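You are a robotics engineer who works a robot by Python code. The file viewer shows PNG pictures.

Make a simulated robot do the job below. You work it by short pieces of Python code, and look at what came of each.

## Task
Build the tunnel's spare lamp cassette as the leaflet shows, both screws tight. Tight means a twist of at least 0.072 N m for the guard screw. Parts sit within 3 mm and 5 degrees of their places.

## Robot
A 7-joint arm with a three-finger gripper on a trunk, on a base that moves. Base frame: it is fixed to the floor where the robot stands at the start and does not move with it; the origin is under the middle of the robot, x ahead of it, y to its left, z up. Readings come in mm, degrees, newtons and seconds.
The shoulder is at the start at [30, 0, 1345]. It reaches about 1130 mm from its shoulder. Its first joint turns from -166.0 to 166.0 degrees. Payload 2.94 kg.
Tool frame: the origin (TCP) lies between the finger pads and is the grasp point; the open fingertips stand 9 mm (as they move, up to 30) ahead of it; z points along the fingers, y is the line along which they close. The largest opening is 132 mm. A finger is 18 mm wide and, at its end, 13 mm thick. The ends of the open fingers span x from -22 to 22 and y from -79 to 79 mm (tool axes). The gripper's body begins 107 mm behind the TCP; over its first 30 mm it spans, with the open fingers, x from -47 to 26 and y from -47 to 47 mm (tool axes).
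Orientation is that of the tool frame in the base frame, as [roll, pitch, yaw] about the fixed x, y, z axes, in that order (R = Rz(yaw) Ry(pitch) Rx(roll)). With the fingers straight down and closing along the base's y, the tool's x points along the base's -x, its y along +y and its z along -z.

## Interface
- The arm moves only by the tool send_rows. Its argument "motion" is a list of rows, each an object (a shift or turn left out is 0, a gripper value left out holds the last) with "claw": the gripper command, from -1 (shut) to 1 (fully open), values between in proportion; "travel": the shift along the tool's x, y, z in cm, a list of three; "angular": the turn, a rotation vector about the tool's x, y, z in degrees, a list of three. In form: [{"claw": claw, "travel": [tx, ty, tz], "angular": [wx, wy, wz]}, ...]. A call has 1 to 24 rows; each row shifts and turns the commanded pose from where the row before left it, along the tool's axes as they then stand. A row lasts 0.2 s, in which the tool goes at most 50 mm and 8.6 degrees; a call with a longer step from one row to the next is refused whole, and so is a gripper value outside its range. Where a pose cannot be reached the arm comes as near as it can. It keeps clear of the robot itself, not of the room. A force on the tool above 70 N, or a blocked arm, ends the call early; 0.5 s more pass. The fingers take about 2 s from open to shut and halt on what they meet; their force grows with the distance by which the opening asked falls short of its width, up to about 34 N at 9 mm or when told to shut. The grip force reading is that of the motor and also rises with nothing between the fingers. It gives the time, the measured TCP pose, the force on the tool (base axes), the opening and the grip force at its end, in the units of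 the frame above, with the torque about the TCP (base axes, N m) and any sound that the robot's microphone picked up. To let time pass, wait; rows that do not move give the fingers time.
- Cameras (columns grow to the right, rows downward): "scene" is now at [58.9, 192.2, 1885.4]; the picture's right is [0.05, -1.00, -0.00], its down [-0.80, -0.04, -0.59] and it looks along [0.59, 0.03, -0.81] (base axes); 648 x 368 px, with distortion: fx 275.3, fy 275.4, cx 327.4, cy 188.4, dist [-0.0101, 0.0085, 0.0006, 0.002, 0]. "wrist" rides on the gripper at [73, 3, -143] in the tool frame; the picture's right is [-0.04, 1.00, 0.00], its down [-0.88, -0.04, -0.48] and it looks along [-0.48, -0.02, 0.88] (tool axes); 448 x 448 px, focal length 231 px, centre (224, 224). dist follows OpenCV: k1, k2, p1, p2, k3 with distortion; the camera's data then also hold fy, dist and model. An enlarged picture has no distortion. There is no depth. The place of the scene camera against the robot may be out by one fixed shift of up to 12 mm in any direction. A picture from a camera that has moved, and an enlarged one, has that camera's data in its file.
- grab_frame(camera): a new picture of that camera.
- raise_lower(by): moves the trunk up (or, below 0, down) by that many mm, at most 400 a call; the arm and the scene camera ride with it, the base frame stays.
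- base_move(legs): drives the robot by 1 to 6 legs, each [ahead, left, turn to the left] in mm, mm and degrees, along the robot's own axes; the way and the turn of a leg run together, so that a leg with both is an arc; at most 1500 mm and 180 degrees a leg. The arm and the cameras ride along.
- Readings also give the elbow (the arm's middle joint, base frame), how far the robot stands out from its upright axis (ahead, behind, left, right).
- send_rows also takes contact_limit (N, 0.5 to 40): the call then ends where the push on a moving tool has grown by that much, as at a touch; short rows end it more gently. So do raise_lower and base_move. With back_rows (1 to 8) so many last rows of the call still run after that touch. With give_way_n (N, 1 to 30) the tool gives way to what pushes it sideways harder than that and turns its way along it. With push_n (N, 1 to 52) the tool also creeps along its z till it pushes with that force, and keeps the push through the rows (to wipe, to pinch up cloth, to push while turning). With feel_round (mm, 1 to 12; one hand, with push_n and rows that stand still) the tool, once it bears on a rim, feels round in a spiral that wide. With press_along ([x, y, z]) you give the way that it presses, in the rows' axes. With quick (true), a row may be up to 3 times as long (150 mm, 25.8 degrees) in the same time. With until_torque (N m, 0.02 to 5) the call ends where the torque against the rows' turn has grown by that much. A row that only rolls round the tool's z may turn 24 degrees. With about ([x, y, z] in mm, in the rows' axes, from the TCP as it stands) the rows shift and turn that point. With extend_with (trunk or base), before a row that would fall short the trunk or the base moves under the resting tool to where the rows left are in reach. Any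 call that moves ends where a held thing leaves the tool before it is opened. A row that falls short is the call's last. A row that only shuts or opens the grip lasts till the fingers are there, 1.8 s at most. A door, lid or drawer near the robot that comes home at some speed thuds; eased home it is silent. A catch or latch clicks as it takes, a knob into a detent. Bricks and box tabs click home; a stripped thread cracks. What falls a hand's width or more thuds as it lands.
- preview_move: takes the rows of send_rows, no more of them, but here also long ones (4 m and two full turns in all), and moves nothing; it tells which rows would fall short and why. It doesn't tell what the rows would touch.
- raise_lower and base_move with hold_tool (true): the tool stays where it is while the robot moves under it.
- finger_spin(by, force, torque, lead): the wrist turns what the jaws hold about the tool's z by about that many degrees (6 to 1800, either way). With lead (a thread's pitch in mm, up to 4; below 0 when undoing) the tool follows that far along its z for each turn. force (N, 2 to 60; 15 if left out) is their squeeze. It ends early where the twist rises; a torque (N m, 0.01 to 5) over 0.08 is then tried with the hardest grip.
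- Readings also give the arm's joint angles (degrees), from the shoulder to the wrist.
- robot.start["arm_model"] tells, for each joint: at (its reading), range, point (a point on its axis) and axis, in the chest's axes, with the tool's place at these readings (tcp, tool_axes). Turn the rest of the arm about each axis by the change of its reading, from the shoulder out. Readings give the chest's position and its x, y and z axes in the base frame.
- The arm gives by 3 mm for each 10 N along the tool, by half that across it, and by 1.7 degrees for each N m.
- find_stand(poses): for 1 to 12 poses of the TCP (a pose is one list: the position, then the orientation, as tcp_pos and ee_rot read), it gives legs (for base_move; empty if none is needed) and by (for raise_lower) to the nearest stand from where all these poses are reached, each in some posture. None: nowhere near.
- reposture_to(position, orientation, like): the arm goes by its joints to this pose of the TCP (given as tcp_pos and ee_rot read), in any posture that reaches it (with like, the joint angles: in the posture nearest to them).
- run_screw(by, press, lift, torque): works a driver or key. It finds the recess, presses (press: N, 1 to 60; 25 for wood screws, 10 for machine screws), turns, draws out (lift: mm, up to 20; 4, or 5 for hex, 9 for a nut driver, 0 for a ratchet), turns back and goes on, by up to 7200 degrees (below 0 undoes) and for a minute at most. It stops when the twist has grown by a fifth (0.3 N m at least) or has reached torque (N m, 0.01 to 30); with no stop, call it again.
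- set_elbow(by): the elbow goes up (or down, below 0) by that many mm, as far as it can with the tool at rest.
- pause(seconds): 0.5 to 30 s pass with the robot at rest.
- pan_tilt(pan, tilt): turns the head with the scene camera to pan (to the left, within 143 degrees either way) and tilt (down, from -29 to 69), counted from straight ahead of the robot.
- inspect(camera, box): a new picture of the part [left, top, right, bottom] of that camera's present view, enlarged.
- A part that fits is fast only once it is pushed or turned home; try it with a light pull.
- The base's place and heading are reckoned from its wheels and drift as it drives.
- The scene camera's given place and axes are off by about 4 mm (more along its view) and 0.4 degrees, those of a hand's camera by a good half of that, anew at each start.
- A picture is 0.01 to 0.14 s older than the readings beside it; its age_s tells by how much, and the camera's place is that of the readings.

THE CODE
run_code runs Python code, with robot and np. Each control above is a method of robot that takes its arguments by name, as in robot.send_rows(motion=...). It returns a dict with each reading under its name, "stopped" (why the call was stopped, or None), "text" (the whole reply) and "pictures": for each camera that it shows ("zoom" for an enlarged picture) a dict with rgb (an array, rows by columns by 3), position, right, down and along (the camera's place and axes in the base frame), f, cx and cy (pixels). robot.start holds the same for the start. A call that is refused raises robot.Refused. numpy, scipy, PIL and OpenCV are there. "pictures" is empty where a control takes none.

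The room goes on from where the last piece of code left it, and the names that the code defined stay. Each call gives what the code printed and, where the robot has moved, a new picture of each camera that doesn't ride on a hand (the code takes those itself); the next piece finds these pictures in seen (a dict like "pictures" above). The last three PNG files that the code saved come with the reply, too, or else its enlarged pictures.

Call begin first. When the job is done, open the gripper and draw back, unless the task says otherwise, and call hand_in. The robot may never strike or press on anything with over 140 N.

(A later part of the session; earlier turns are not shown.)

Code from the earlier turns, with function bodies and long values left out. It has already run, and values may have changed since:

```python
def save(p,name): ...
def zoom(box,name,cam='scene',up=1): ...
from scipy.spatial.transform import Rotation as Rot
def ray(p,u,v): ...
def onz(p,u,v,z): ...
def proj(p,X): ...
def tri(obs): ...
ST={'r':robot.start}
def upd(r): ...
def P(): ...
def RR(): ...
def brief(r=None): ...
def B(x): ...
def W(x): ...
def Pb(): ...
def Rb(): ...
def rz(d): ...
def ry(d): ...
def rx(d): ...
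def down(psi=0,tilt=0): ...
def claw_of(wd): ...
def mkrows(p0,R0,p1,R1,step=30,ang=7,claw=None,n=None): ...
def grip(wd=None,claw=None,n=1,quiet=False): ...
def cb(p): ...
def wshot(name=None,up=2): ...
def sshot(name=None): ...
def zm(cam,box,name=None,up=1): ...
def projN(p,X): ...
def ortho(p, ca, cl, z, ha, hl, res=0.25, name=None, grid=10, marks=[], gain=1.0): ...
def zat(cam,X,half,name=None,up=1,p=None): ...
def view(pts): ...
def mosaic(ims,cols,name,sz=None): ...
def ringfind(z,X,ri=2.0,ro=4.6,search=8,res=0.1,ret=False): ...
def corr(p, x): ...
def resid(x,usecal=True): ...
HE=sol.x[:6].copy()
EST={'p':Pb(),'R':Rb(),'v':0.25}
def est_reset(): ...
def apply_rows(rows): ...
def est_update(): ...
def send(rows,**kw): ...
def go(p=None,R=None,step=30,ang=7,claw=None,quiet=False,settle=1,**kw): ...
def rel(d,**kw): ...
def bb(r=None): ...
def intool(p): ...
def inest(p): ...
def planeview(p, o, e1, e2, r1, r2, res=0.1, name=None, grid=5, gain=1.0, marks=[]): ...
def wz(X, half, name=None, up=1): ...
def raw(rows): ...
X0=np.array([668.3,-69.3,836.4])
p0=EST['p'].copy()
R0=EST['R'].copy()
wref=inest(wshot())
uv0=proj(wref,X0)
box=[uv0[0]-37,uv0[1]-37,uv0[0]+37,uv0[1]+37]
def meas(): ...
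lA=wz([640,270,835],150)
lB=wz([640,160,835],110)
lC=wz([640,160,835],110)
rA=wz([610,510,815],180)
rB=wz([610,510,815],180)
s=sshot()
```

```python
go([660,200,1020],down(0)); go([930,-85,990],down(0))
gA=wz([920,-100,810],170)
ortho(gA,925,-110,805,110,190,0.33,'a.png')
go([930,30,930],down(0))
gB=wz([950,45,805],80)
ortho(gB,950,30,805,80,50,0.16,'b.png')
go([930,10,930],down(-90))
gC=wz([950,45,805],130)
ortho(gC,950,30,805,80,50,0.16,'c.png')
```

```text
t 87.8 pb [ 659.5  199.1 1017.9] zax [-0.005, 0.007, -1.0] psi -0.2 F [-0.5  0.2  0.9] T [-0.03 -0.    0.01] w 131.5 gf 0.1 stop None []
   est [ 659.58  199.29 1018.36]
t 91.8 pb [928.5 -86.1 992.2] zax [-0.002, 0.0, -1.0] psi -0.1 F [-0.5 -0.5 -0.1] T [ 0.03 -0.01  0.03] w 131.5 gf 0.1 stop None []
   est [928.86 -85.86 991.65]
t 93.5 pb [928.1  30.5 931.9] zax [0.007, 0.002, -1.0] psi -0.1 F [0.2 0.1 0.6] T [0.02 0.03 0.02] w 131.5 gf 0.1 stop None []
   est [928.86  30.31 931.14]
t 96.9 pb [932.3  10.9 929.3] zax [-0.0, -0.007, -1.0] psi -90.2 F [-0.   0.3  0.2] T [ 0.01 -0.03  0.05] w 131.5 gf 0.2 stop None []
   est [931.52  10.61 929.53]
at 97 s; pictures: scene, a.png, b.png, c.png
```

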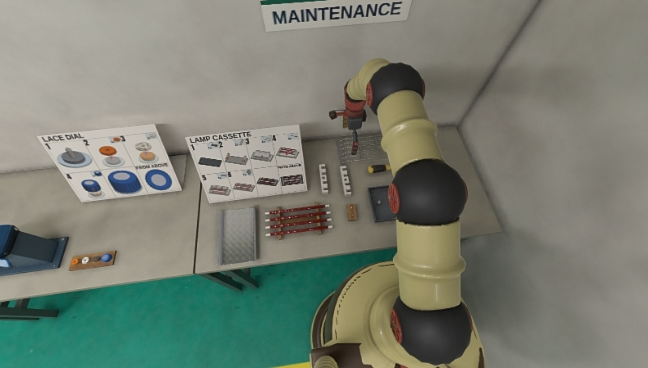

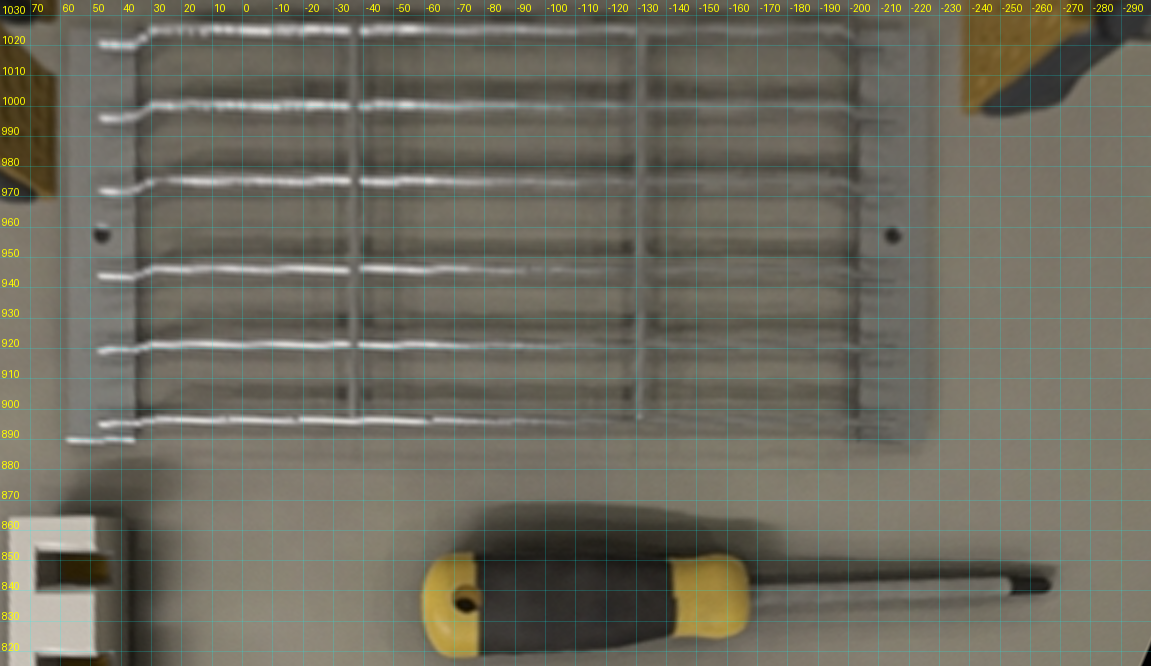

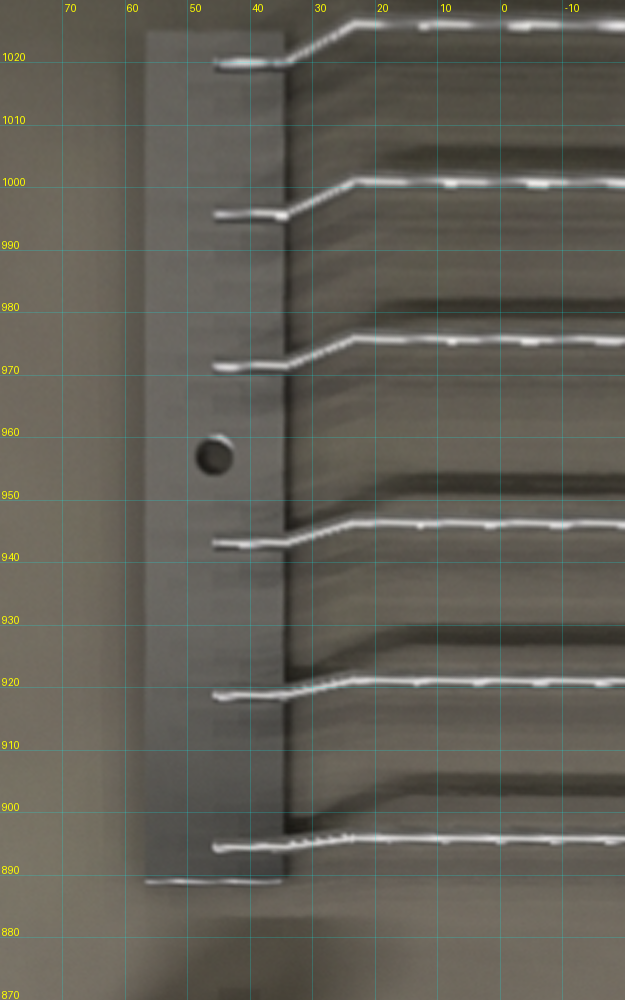

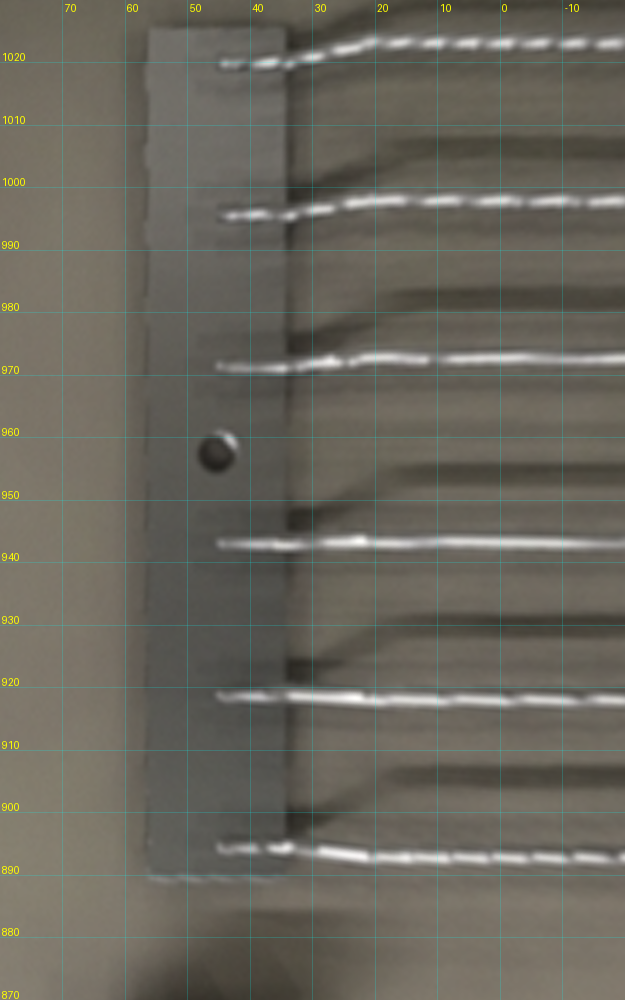

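```python
go([850,10,960],down(0)); go([690,44,900],down(0))
sA=wz([645,44,828],60)
ortho(sA,645,44,828,42,25,0.085,'a.png',grid=5)
go([645,-60,900],down(90))
sB=wz([645,44,828],37,'b.png',2)
ortho(sB,645,44,828,42,25,0.085,'c.png',grid=5)
```

```text
t 99.9 pb [848.1   9.8 959.8] zax [0.005, -0.003, -1.0] psi -0.0 F [ 0.5 -0.  -0.7] T [-0.   -0.01 -0.04] w 131.5 gf 0.1 stop None []
   est [848.62   9.88 959.86]
t 101.7 pb [690.3  43.9 899.3] zax [-0.004, 0.007, -1.0] psi 0.3 F [-0.2  0.1 -1. ] T [ 0.01  0.02 -0.02] w 131.5 gf 0.0 stop None []
   est [690.2   43.95 899.56]
t 105.0 pb [646.1 -60.9 899.7] zax [-0.0, 0.0, -1.0] psi 89.9 F [-0.2  0.3  0.5] T [ 0.    0.   -0.02] w 131.5 gf 0.1 stop None []
   est [645.81 -60.67 899.78]
at 105 s; pictures: scene, a.png, b.png, c.png
```

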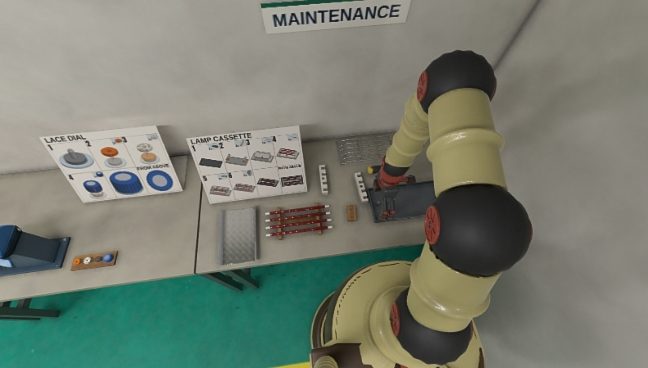

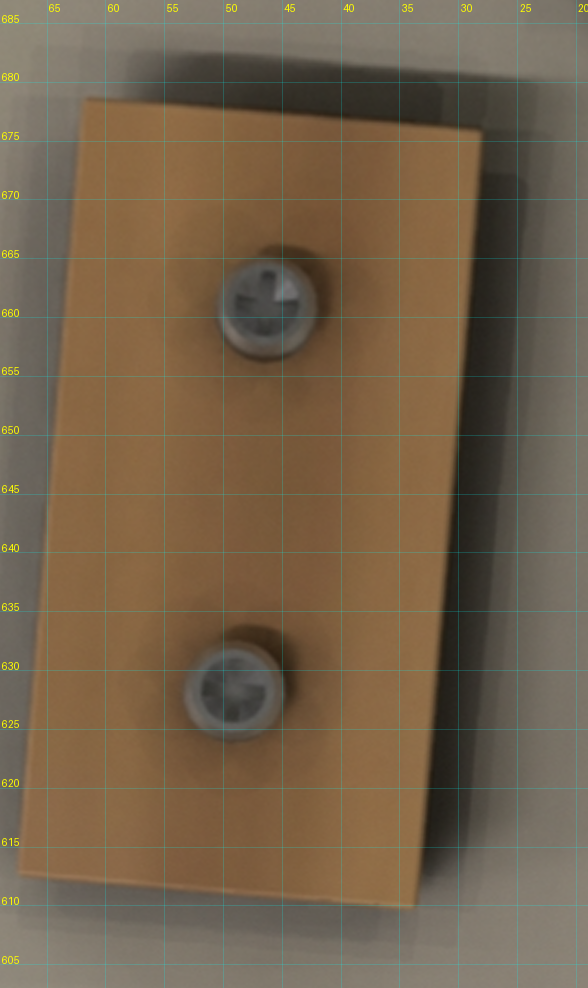

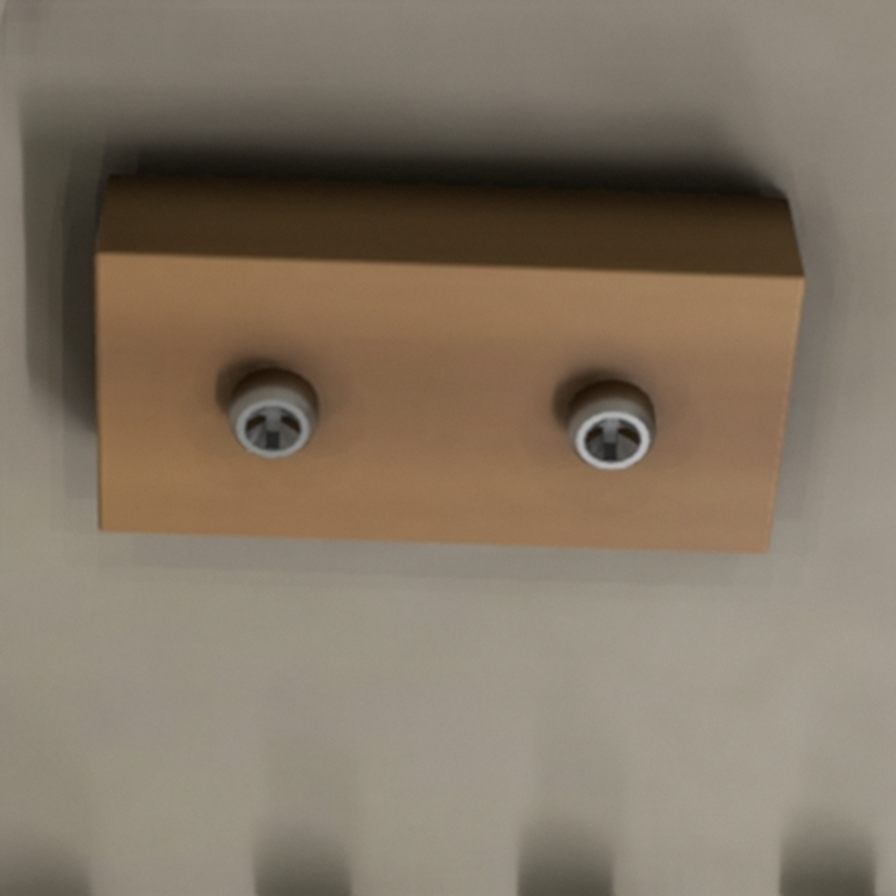

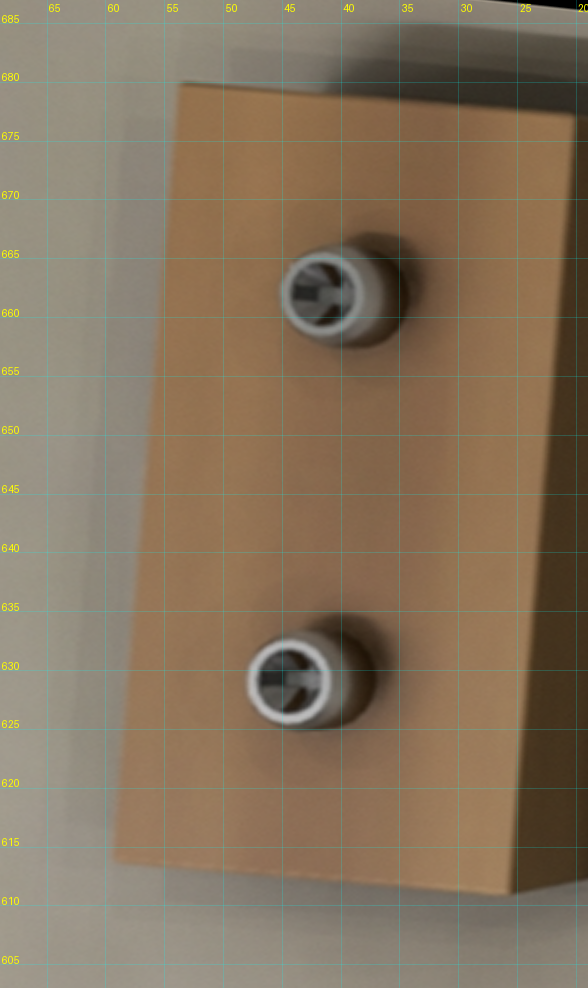

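```python
zm('scene',[310,140,430,230],'a.png',1.6)
wshot('b.png')
bb(); print(ST['r']['text'])
```

```text
t 105.0 pb [646.1 -60.9 899.7] zax [-0.0, 0.0, -1.0] psi 89.9 F [-0.2  0.3  0.5] T [ 0.    0.   -0.02] w 131.5 gf 0.1 stop None []
t: 105.0
tcp_pos: [636.6, 126.2, 899.7]
ee_rot: [180.0, 0.0, -73.5]
force: [-0.3, 0.2, 0.5]
wrist_torque: [0.0, 0.0, -0.02]
gripper_width: 131.5
grasp_force: 0.1
joint angles: [12.2, 26.4, 48.8, 94.2, 1.0, 10.3, -103.0]
elbow: [518.1, 113.5, 1569.8]
joints allow a turn about the tool's z of: [270.0, -70.0]
trunk travel left (down, up): [-408.0, 132.0]
robot x, y, heading: [156.7, 78.2, 16.5]
stands out: [557.0, 297.0, 274.0, 270.0]
chest position: [166.8, 82.6, 1351.1]
chest axes: [[0.9577, 0.2876, -0.0046], [-0.2876, 0.9578, -0.0003], [0.0044, 0.0016, 1.0]]
head pan, tilt: [-8.0, 62.0]
at 105 s; pictures: a.png, b.png
```

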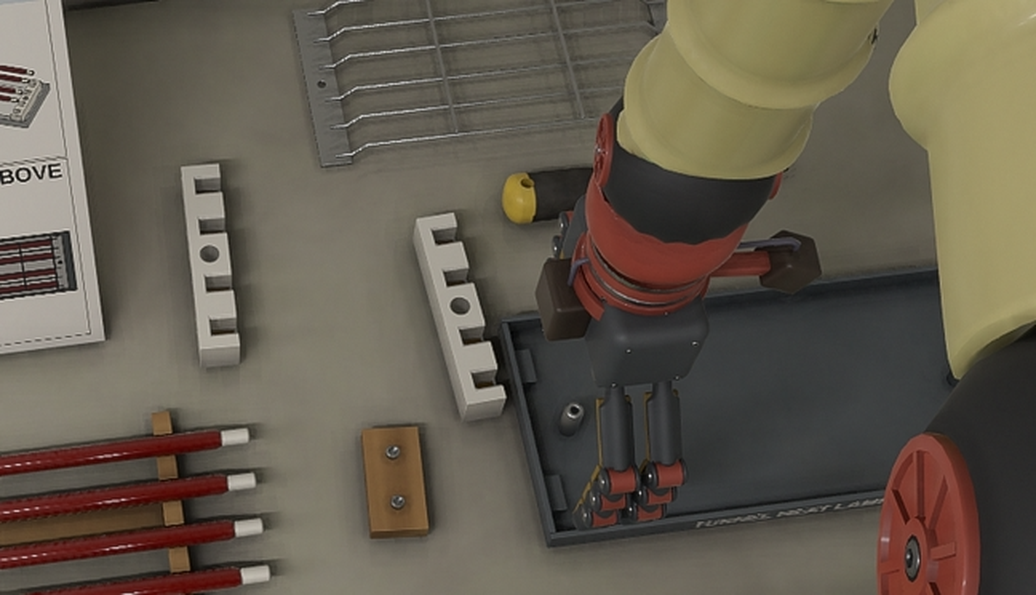

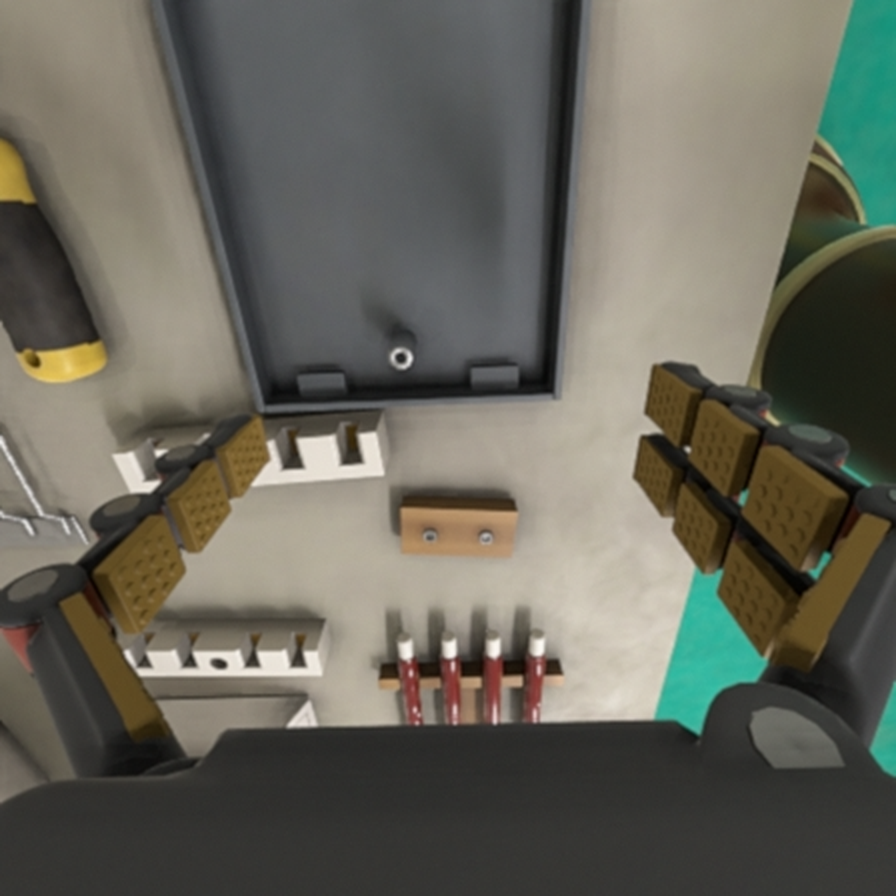

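```python
go([645,-60,980]); go([760,-40,980],down(0))
w_=wz([720,-30,820],150)
ortho(w_,740,-20,833,130,130,0.28,'a.png',marks=[(668.3,-69.3)])
s=sshot(); zm('scene',[310,130,460,230],'b.png',1.6)
```

```text
t 106.3 pb [644.1 -61.4 980.3] zax [-0.0, 0.0, -1.0] psi 89.9 F [0.6 0.3 0.5] T [0.02 0.   0.  ] w 131.5 gf 0.1 stop None []
   est [644.52 -60.74 980.16]
t 109.4 pb [759.9 -39.4 980.5] zax [-0.003, -0.002, -1.0] psi -0.2 F [-0.7 -0.2  0.4] T [-0.02 -0.    0.03] w 131.5 gf 0.0 stop None []
   est [759.93 -39.6  980.36]
at 109 s; pictures: scene, a.png, b.png
```

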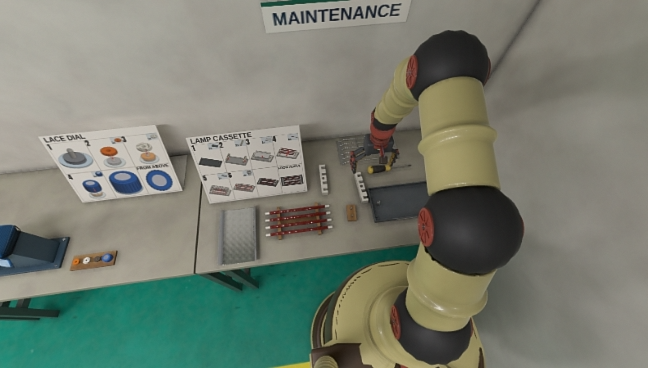

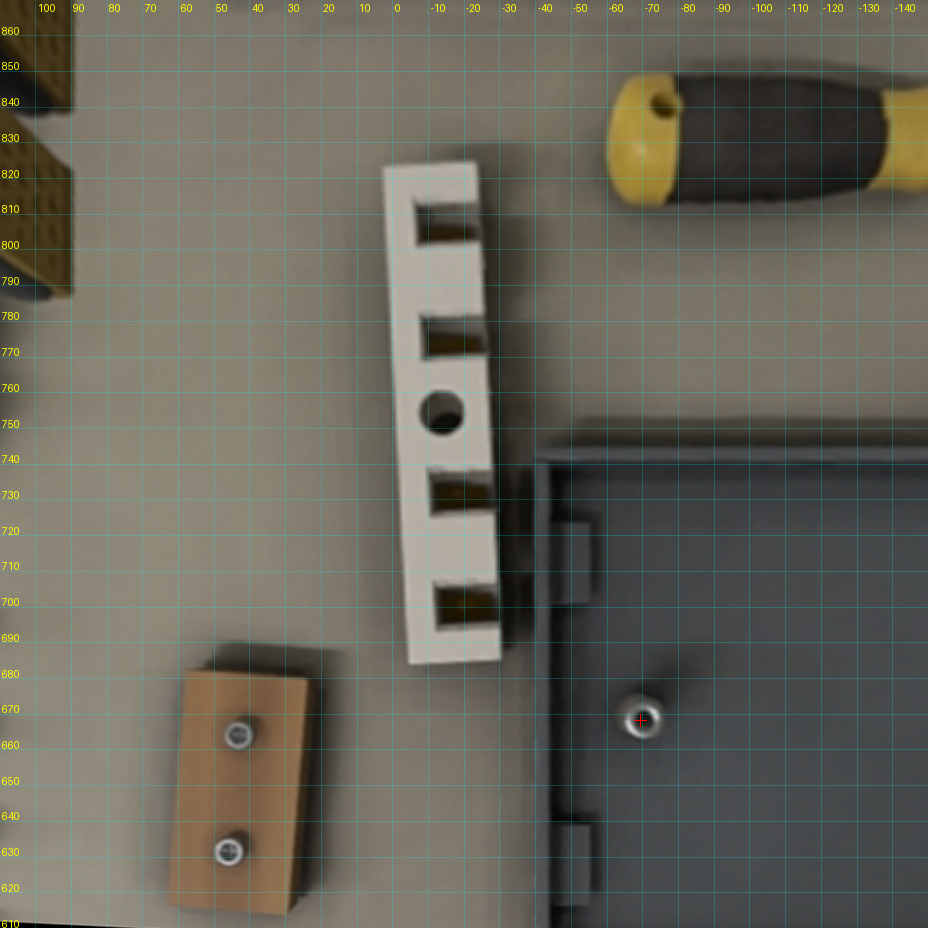

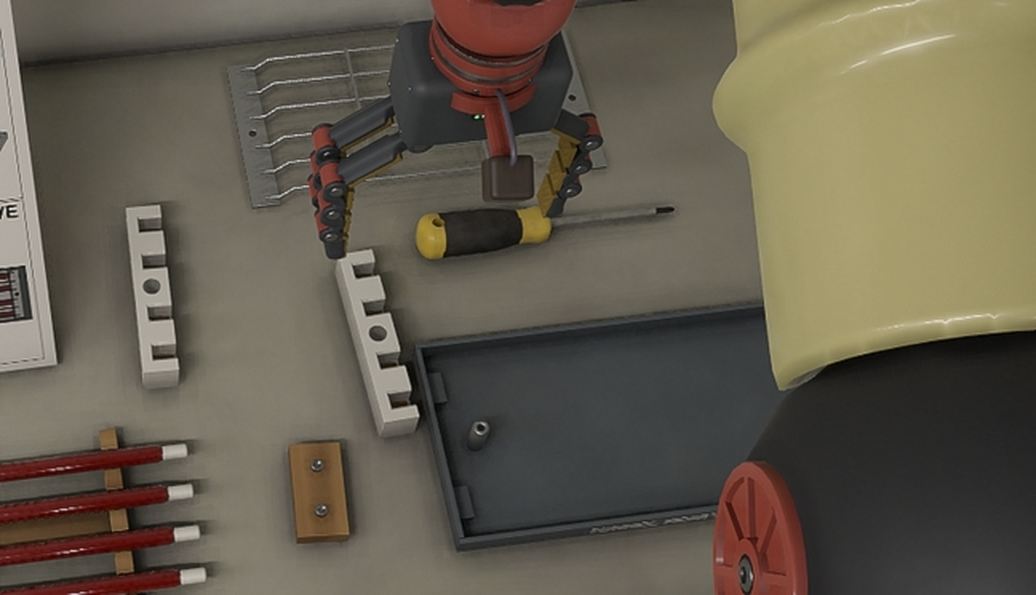

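```python
def touch(d,limit=3,step=1.5,quiet=False,**kw):
    d=np.array(d,float); n=int(np.ceil(np.linalg.norm(d)/step))
    rows=mkrows(EST['p'],EST['R'],EST['p']+d,EST['R'],n=n)
    r=send(rows,contact_limit=limit,**kw)
    if not quiet: bb(r)
    return r
def meanF(t=0.6):
    r=upd(robot.pause(seconds=t)); 
    for l in r['text'].split('\n'):
        if l.startswith('mean force'): return B(eval(l.split(':')[1]))
    return B(r['force'])
go([545,-20,960],down(0)); go([545,-20,835])
touch([0,0,-30]); print(meanF(),Pb())
rel([0,0,35])
for wd in [38,25,10]:
    grip(wd,n=2); go([545,-20,845],quiet=True); touch([0,0,-32]); print(wd,meanF(),Pb()); 
    if wd==10: 
        zm('wrist',[170,140,290,260],'a.png',2)
    go([545,-20,850],quiet=True)
```

```text
t 111.7 pb [545.8 -20.3 958.3] zax [-0.003, -0.002, -1.0] psi 0.0 F [-0.2  0.2  0.7] T [ 0.02  0.02 -0.05] w 131.5 gf 0.1 stop None []
   est [545.5  -20.17 958.88]
t 113.9 pb [544.8 -17.9 833.7] zax [-0.003, -0.0, -1.0] psi -0.0 F [ 0.2 -0.3 -1.2] T [-0.04 -0.01  0.01] w 131.5 gf 0.1 stop None []
   est [544.88 -18.78 834.25]
t 118.4 pb [545.1 -18.3 808.7] zax [-0.0, -0.002, -1.0] psi -0.0 F [-0.3 -1.4  2.7] T [ 0.05 -0.07  0.03] w 131.5 gf 0.8 stop stopped in row 20: the force on the tool changed by as much as was asked; the commanded pose now lies on the row's line, as far along as the tool got ["stopped in row 20: the force on the tool changed by as much as was asked; the commanded pose now lies on the row's line, as far along as the tool got"]
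[ 0.18 -0.44  1.66] [545.09 -18.29 808.7 ]
t 120.2 pb [545.9 -18.8 842.6] zax [-0.003, -0.002, -1.0] psi -0.1 F [-0.4  0.2  0.3] T [-0.01  0.    0.03] w 131.5 gf 0.1 stop None []
   est [545.49 -18.57 843.13]
t 122.3 pb [545.5 -18.8 842.4] zax [-0.002, -0.0, -1.0] psi -0.0 F [-0.8  1.   0.1] T [-0.02  0.02 -0.01] w 37.6 gf 0.0 stop None ['mean force: [-0.08, -0.1, -0.08]']
t 125.9 pb [544.8 -21.2 830. ] zax [-0.002, -0.0, -1.0] psi -0.0 F [-0.7 -0.5  1.4] T [ 0.02 -0.08 -0.01] w 37.6 gf 0.0 stop stopped in row 13: the force on the tool changed by as much as was asked; the commanded pose now lies on the row's line, as far along as the tool got ["stopped in row 13: the force on the tool changed by as much as was asked; the commanded pose now lies on the row's line, as far along as the tool got"]
38 [-0.49  0.36  1.41] [544.49 -21.35 830.7 ]
t 128.3 pb [544.9 -19.4 848.5] zax [-0.002, -0.0, -1.0] psi -0.0 F [0.5 0.3 0.2] T [ 0.02 -0.02  0.01] w 24.7 gf 0.0 stop None ['mean force: [0.07, -0.32, 0.15]']
t 132.1 pb [543.8 -20.  829.3] zax [-0.002, -0.0, -1.0] psi -0.0 F [-0.4 -0.7  1.9] T [ 0.   -0.06  0.  ] w 24.4 gf 0.0 stop stopped in row 12: the force on the tool changed by as much as was asked; the commanded pose now lies on the row's line, as far along as the tool got ["stopped in row 12: the force on the tool changed by as much as was asked; the commanded pose now lies on the row's line, as far along as the tool got"]
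25 [-0.04 -0.86  1.78] [543.76 -19.98 829.3 ]
t 135.1 pb [545.8 -20.3 850. ] zax [-0.003, -0.002, -1.0] psi 0.1 F [ 0.8 -0.4 -1. ] T [ 0.05  0.02 -0.02] w 9.6 gf 0.0 stop None ['mean force: [0.17, 0.19, -0.04]']
t 139.4 pb [544.3 -18.9 828.2] zax [-0.002, -0.0, -1.0] psi 0.1 F [ 1.1 -0.3  0.5] T [ 0.05 -0.05 -0.02] w 9.6 gf 0.0 stop stopped in row 14: the force on the tool changed by as much as was asked; the commanded pose now lies on the row's line, as far along as the tool got ["stopped in row 14: the force on the tool changed by as much as was asked; the commanded pose now lies on the row's line, as far along as the tool got"]
10 [0.03 0.69 1.55] [544.29 -18.88 828.2 ]
at 141 s; pictures: scene, a.png
```

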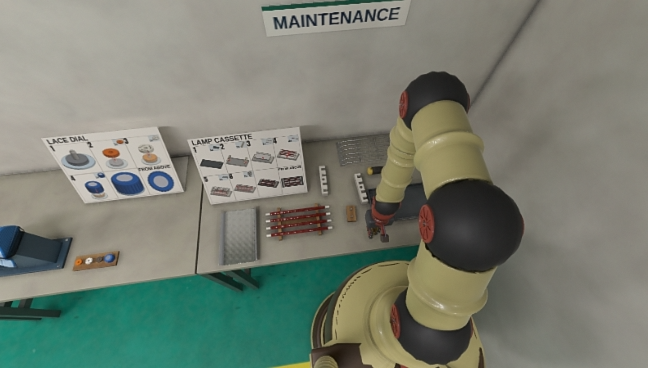

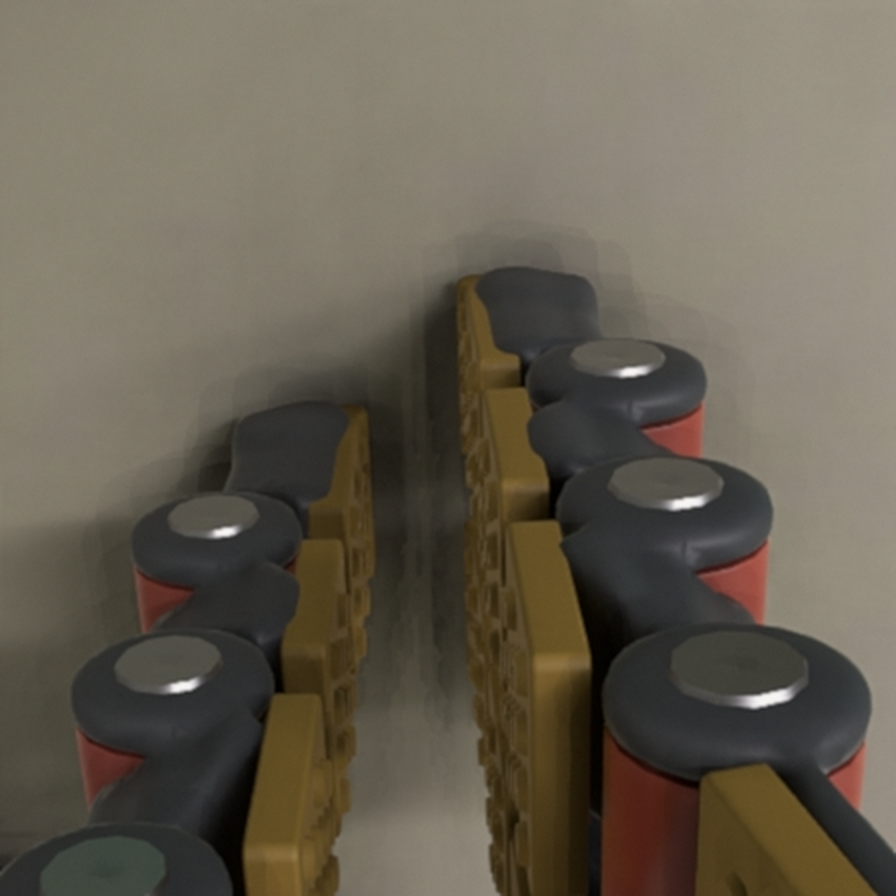

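```python
zt=intool(zm('wrist',[170,140,290,260],'a.png',2))
def onplane(p,u,v,n,c):
    o,d=ray(p,u,v); n=np.array(n,float); return o+d*(c-o@n)/(d@n)
for (u,v,x) in [(367,407,9),(459,276,22)]:
    print(onplane(zt,u/2,v/2,[1,0,0],x), onplane(zt,u/2,v/2,[0,0,1],29))
go([560,-20,920],quiet=True); grip(42)
go([754.3,-13.8,900],down(3))
z=wz([754,-14,832],100)
ortho(z,754,-14,832,80,45,0.17,'b.png',marks=[(754.3,-13.8)])
```

```text
[ 9.   -4.15 23.26] [ 6.81 -4.4  29.  ]
[22.    5.61 24.1 ] [20.52  5.69 29.  ]
t 143.1 pb [561.3 -19.8 921.1] zax [-0.003, -0.002, -1.0] psi 0.0 F [-0.  -0.4 -0.5] T [-0.01  0.01  0.01] w 41.4 gf 0.0 stop None ['mean force: [-0.01, -0.12, 0.12]']
t 145.3 pb [753.4 -13.5 900.8] zax [0.0, -0.0, -1.0] psi 2.9 F [ 0.3 -1.  -0.2] T [ 0.01 -0.   -0.04] w 41.4 gf 0.1 stop None []
   est [753.77 -13.62 900.5 ]
at 145 s; pictures: scene, a.png, b.png
```

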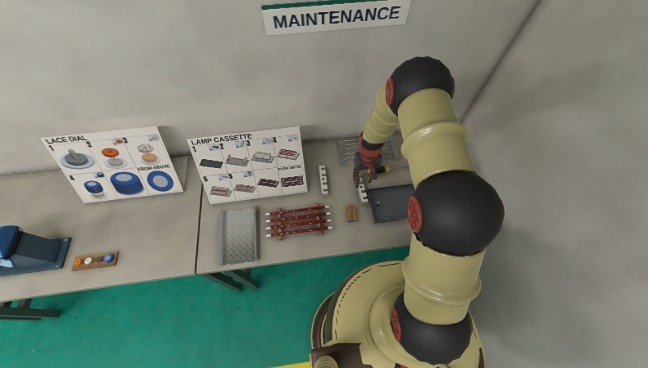

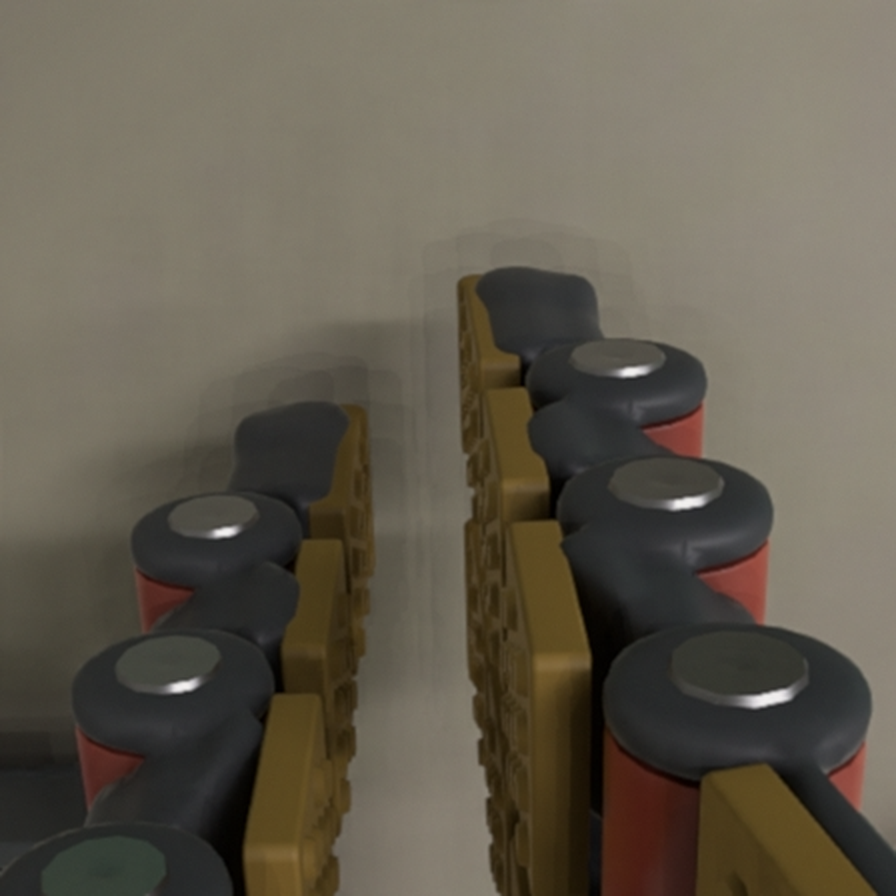

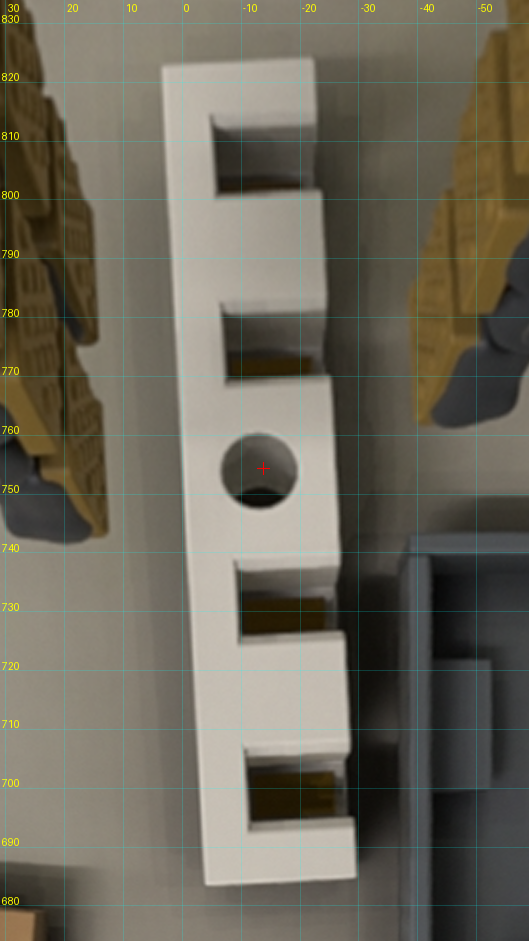

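```python
grip(35)
go([755,-13.2,868],down(3),quiet=True)
r=touch([0,0,848.5-868],step=3)
if not r['stopped']:
    grip(claw=-1,n=2)
    rel([0,0,8],step=4); print(meanF())
    rel([0,0,50],step=12); print(meanF())
z=intool(zm('wrist',[124,100,324,300]))
planeview(z,[0,0,17],[0,1,0],[-1,0,0],(-40,40),(-75,75),0.16,'a.png')
```

```text
t 146.3 pb [753.9 -13.8 901. ] zax [-0.002, -0.002, -1.0] psi 2.8 F [-0.3 -0.   0.5] T [-0.   -0.01  0.  ] w 34.3 gf 0.1 stop None ['mean force: [0.16, -0.06, 0.08]']
t 149.4 pb [755.  -12.5 847.9] zax [-0.002, -0.002, -1.0] psi 2.8 F [0.7 0.4 0.2] T [ 0.02  0.   -0.03] w 34.3 gf 0.0 stop None []
t 150.8 pb [755.6 -14.4 847.2] zax [-0.003, -0.004, -1.0] psi 3.3 F [ 0.1 -0.2  0.2] T [-0.03  0.23 -0.01] w 25.9 gf 34.2 stop None ['mean force: [-0.12, -0.04, -0.01]']
t 151.7 pb [756.6 -11.8 855.6] zax [-0.003, -0.004, -1.0] psi 3.2 F [ 1.7 -0.5 -2.4] T [-0.03  0.03  0.  ] w 25.9 gf 34.1 stop None []
   est [755.54 -12.65 855.99]
[ 0.18 -0.26 -1.95]
t 153.9 pb [755.7 -13.9 906.1] zax [-0.003, -0.004, -1.0] psi 3.2 F [ 0.9  0.  -2.3] T [ 0.    0.   -0.01] w 25.9 gf 34.2 stop None []
   est [755.61 -13.1  906.03]
[ 0.03 -0.34 -1.67]
at 154 s; pictures: scene, a.png
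```

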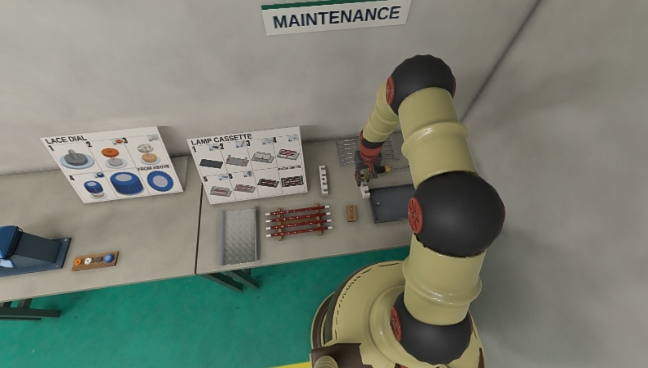

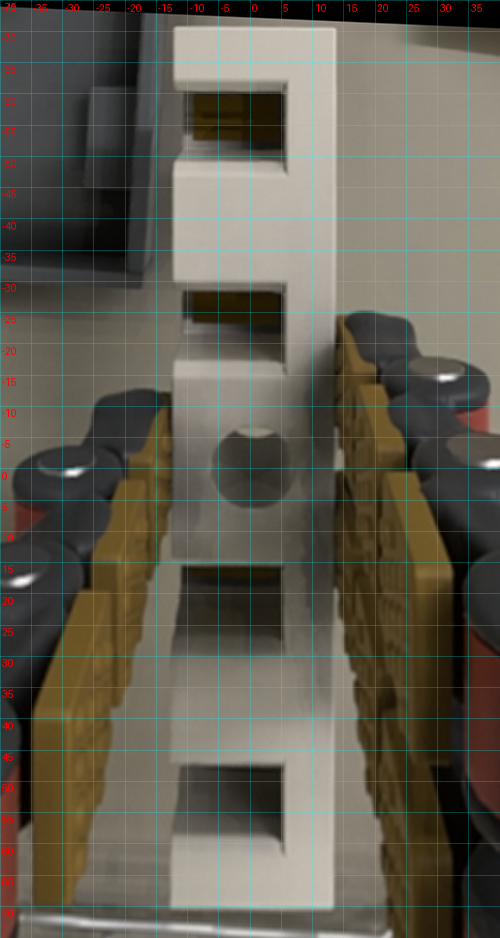

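```python
go([700,-44,905],down(0),step=20); go([700,-44,892],step=8)
z=wz([668.3,-69.3,835],50,'a.png',2)
for zz in (833,835,837): print(ringfind(z,[668.3,-69.3,zz]))
```

```text
t 155.7 pb [698.5 -45.2 905.1] zax [0.003, 0.004, -1.0] psi 0.2 F [ 0.   0.8 -1.3] T [ 0.05 -0.05 -0.04] w 25.9 gf 33.5 stop None []
   est [699.34 -44.54 905.04]
t 156.4 pb [700.8 -43.4 890.2] zax [0.002, 0.002, -1.0] psi 0.2 F [ 0.4 -0.3 -2. ] T [-0.03  0.02  0.  ] w 25.9 gf 33.5 stop None []
   est [700.27 -43.8  891.39]
(array([668.45, -70.95, 833.  ]), 0.4725482165813446)
(array([668.05, -70.65, 835.  ]), 0.4895247220993042)
(array([667.75, -70.35, 837.  ]), 0.505826473236084)
at 156 s; pictures: scene, a.png
```

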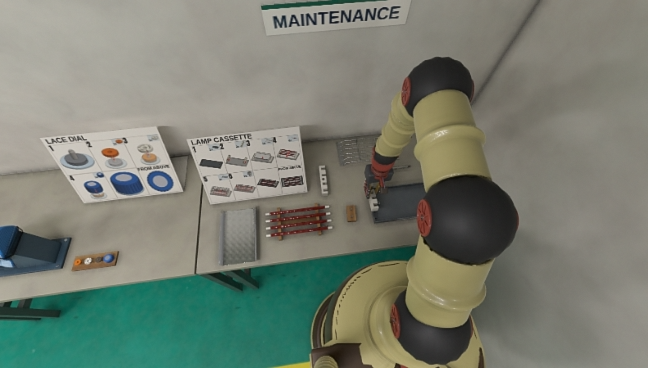

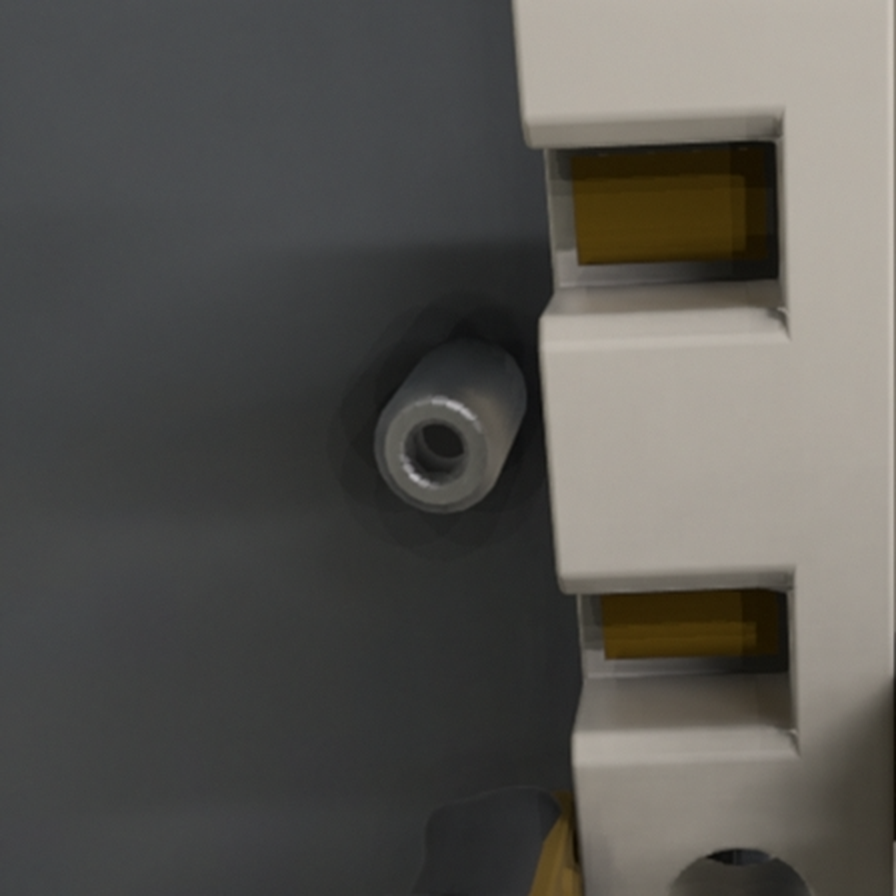

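```python
go([668.4,-70.6,891],down(0),step=10)
r=touch([0,0,-45],limit=4,step=2)
print(meanF())
z=intool(zm('wrist',[124,100,324,300]))
planeview(z,[0,0,17],[0,1,0],[-1,0,0],(-40,40),(-75,75),0.16,'a.png')
```

```text
t 158.0 pb [668.2 -71.  890.7] zax [0.002, -0.003, -1.0] psi -0.3 F [ 0.6 -0.4 -0.9] T [ 0.02  0.   -0.02] w 25.9 gf 33.6 stop None []
   est [668.31 -70.76 890.89]
t 162.8 pb [667.9 -69.7 852.2] zax [-0.002, -0.003, -1.0] psi -0.3 F [ 0.2 -0.5 -1.3] T [-0.01  0.04 -0.01] w 25.9 gf 34.5 stop stopped in row 21: the force on the tool changed by as much as was asked; the commanded pose now lies on the row's line, as far along as the tool got ["stopped in row 21: the force on the tool changed by as much as was asked; the commanded pose now lies on the row's line, as far along as the tool got"]
[-0.14 -0.16 -0.97]
at 163 s; pictures: scene, a.png
```

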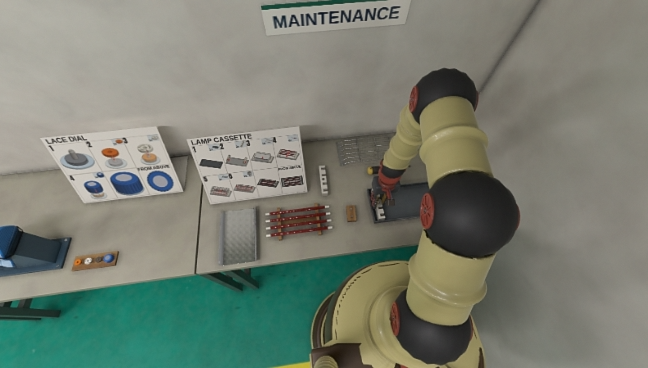

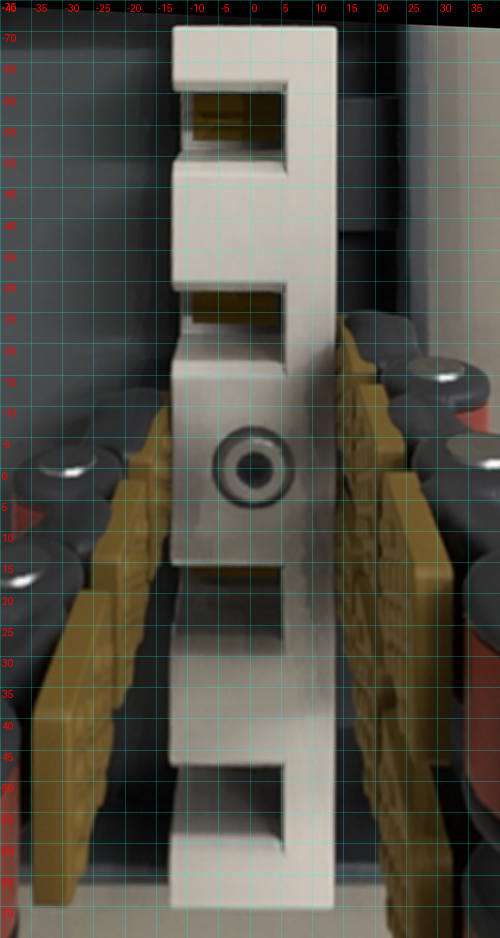

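```python
touch([0,0,-1.5],limit=3,step=0.5)
grip(31,n=2); rel([0,0,40],step=8); grip(42,quiet=True)
z=wz([668,-70,835],100); ortho(z,668,-70,835,85,45,0.17,'a.png')
go([750,60,930],quiet=True); go([814,142,900],down(-2))
z=wz([814,142,832],100)
ortho(z,814,142,832,80,45,0.17,'b.png',marks=[(814,142)])
```

```text
t 164.5 pb [667.8 -69.7 852.3] zax [-0.0, -0.003, -1.0] psi -0.3 F [-0.3  0.7  0. ] T [-0.01  0.09  0.02] w 25.9 gf 33.8 stop stopped in row 3: the force on the tool changed by as much as was asked; the commanded pose now lies on the row's line, as far along as the tool got ["stopped in row 3: the force on the tool changed by as much as was asked; the commanded pose now lies on the row's line, as far along as the tool got"]
t 165.7 pb [667.7 -69.7 851.7] zax [0.0, 0.005, -1.0] psi -0.4 F [-0.3 -0.7 -0.4] T [-0.02 -0.02 -0.01] w 30.8 gf 0.0 stop None ['mean force: [0.3, -0.05, 0.29]']
t 167.5 pb [668.8 -72.1 892.8] zax [0.0, 0.005, -1.0] psi -0.4 F [-0.3  0.8 -0.9] T [0.02 0.   0.02] w 30.8 gf 0.1 stop None []
   est [668.32 -70.93 892.56]
t 171.8 pb [812.5 141.8 898.9] zax [0.002, -0.002, -1.0] psi -1.6 F [-0.1  1.3 -0.8] T [ 0.03 -0.01 -0.02] w 41.7 gf 0.1 stop None []
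   est [813.16 141.89 899.39]
at 172 s; pictures: scene, a.png, b.png
```

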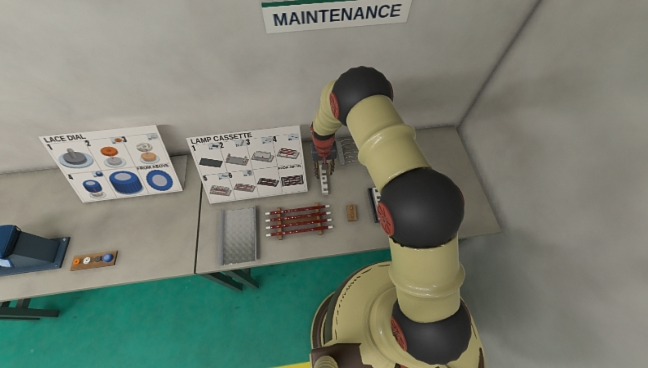

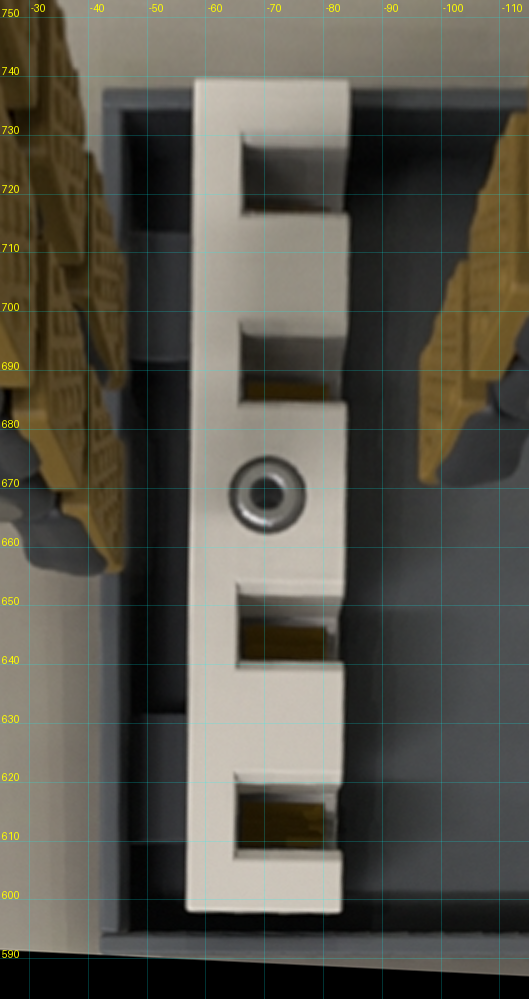

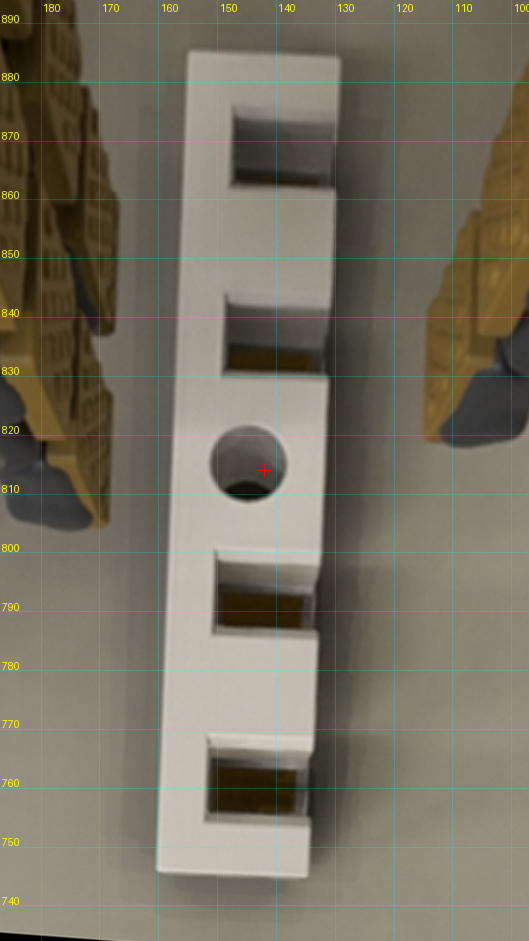

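```python
grip(36,quiet=True)
go([815.2,144.2,868],down(-2.1),quiet=True)
r=touch([0,0,848.5-EST['p'][2]],step=3)
if not r['stopped']:
    grip(claw=-1,n=2)
    rel([0,0,8],step=4,quiet=True); rel([0,0,70],step=12); print(meanF())
    z=intool(zm('wrist',[124,100,324,300]))
    planeview(z,[0,0,17],[0,1,0],[-1,0,0],(-40,40),(-75,75),0.16,'a.png')
    go([740,-100,930],down(-90),step=25,ang=6)
    go([636,-303,930],down(-179.9),step=25,ang=6)
    go([636,-303,894],step=10)
    z=wz([668,-329,835],50,'b.png',2)
    for zz in (833,835,837): print(ringfind(z,[668,-329,zz]))
```

```text
t 175.9 pb [815.6 143.8 848.1] zax [-0.0, -0.005, -1.0] psi -2.2 F [-0.  -0.5  0.4] T [ 0.03 -0.02 -0.03] w 35.5 gf 0.0 stop None []
t 177.5 pb [815.5 144.  848.3] zax [-0.0, -0.003, -1.0] psi -2.2 F [ 0.2 -0.9 -0.5] T [ 0.01  0.08 -0.02] w 25.9 gf 33.8 stop None ['mean force: [-0.13, -0.07, 0.28]']
t 180.5 pb [814.5 145.2 925.8] zax [-0.0, -0.003, -1.0] psi -2.2 F [-0.7 -0.3 -1.6] T [0.   0.   0.03] w 25.9 gf 33.6 stop None []
   est [814.93 144.66 926.07]
[-0.36 -0.5  -2.41]
t 184.7 pb [ 741.  -101.4  929.7] zax [0.003, 0.002, -1.0] psi -89.8 F [-0.1  0.  -1. ] T [-0.01  0.02 -0.01] w 25.9 gf 33.5 stop None []
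   est [ 740.76 -101.08  929.77]
t 189.1 pb [ 635.1 -301.8  929.3] zax [-0.002, 0.002, -1.0] psi -179.7 F [-0.3 -0.3 -1.3] T [0.03 0.01 0.  ] w 25.9 gf 33.8 stop None []
   est [ 635.34 -302.1   929.46]
t 190.3 pb [ 637.6 -302.1  893.3] zax [-0.004, 0.003, -1.0] psi -179.7 F [ 0.6  0.  -2.3] T [ 0.02  0.02 -0.03] w 25.9 gf 34.1 stop None []
   est [ 636.77 -302.57  893.65]
(array([ 668.55, -330.85,  833.  ]), 0.5250704288482666)
(array([ 668.85, -330.65,  835.  ]), 0.5491142272949219)
(array([ 669.25, -330.45,  837.  ]), 0.572845458984375)
at 190 s; pictures: scene, a.png, b.png
```

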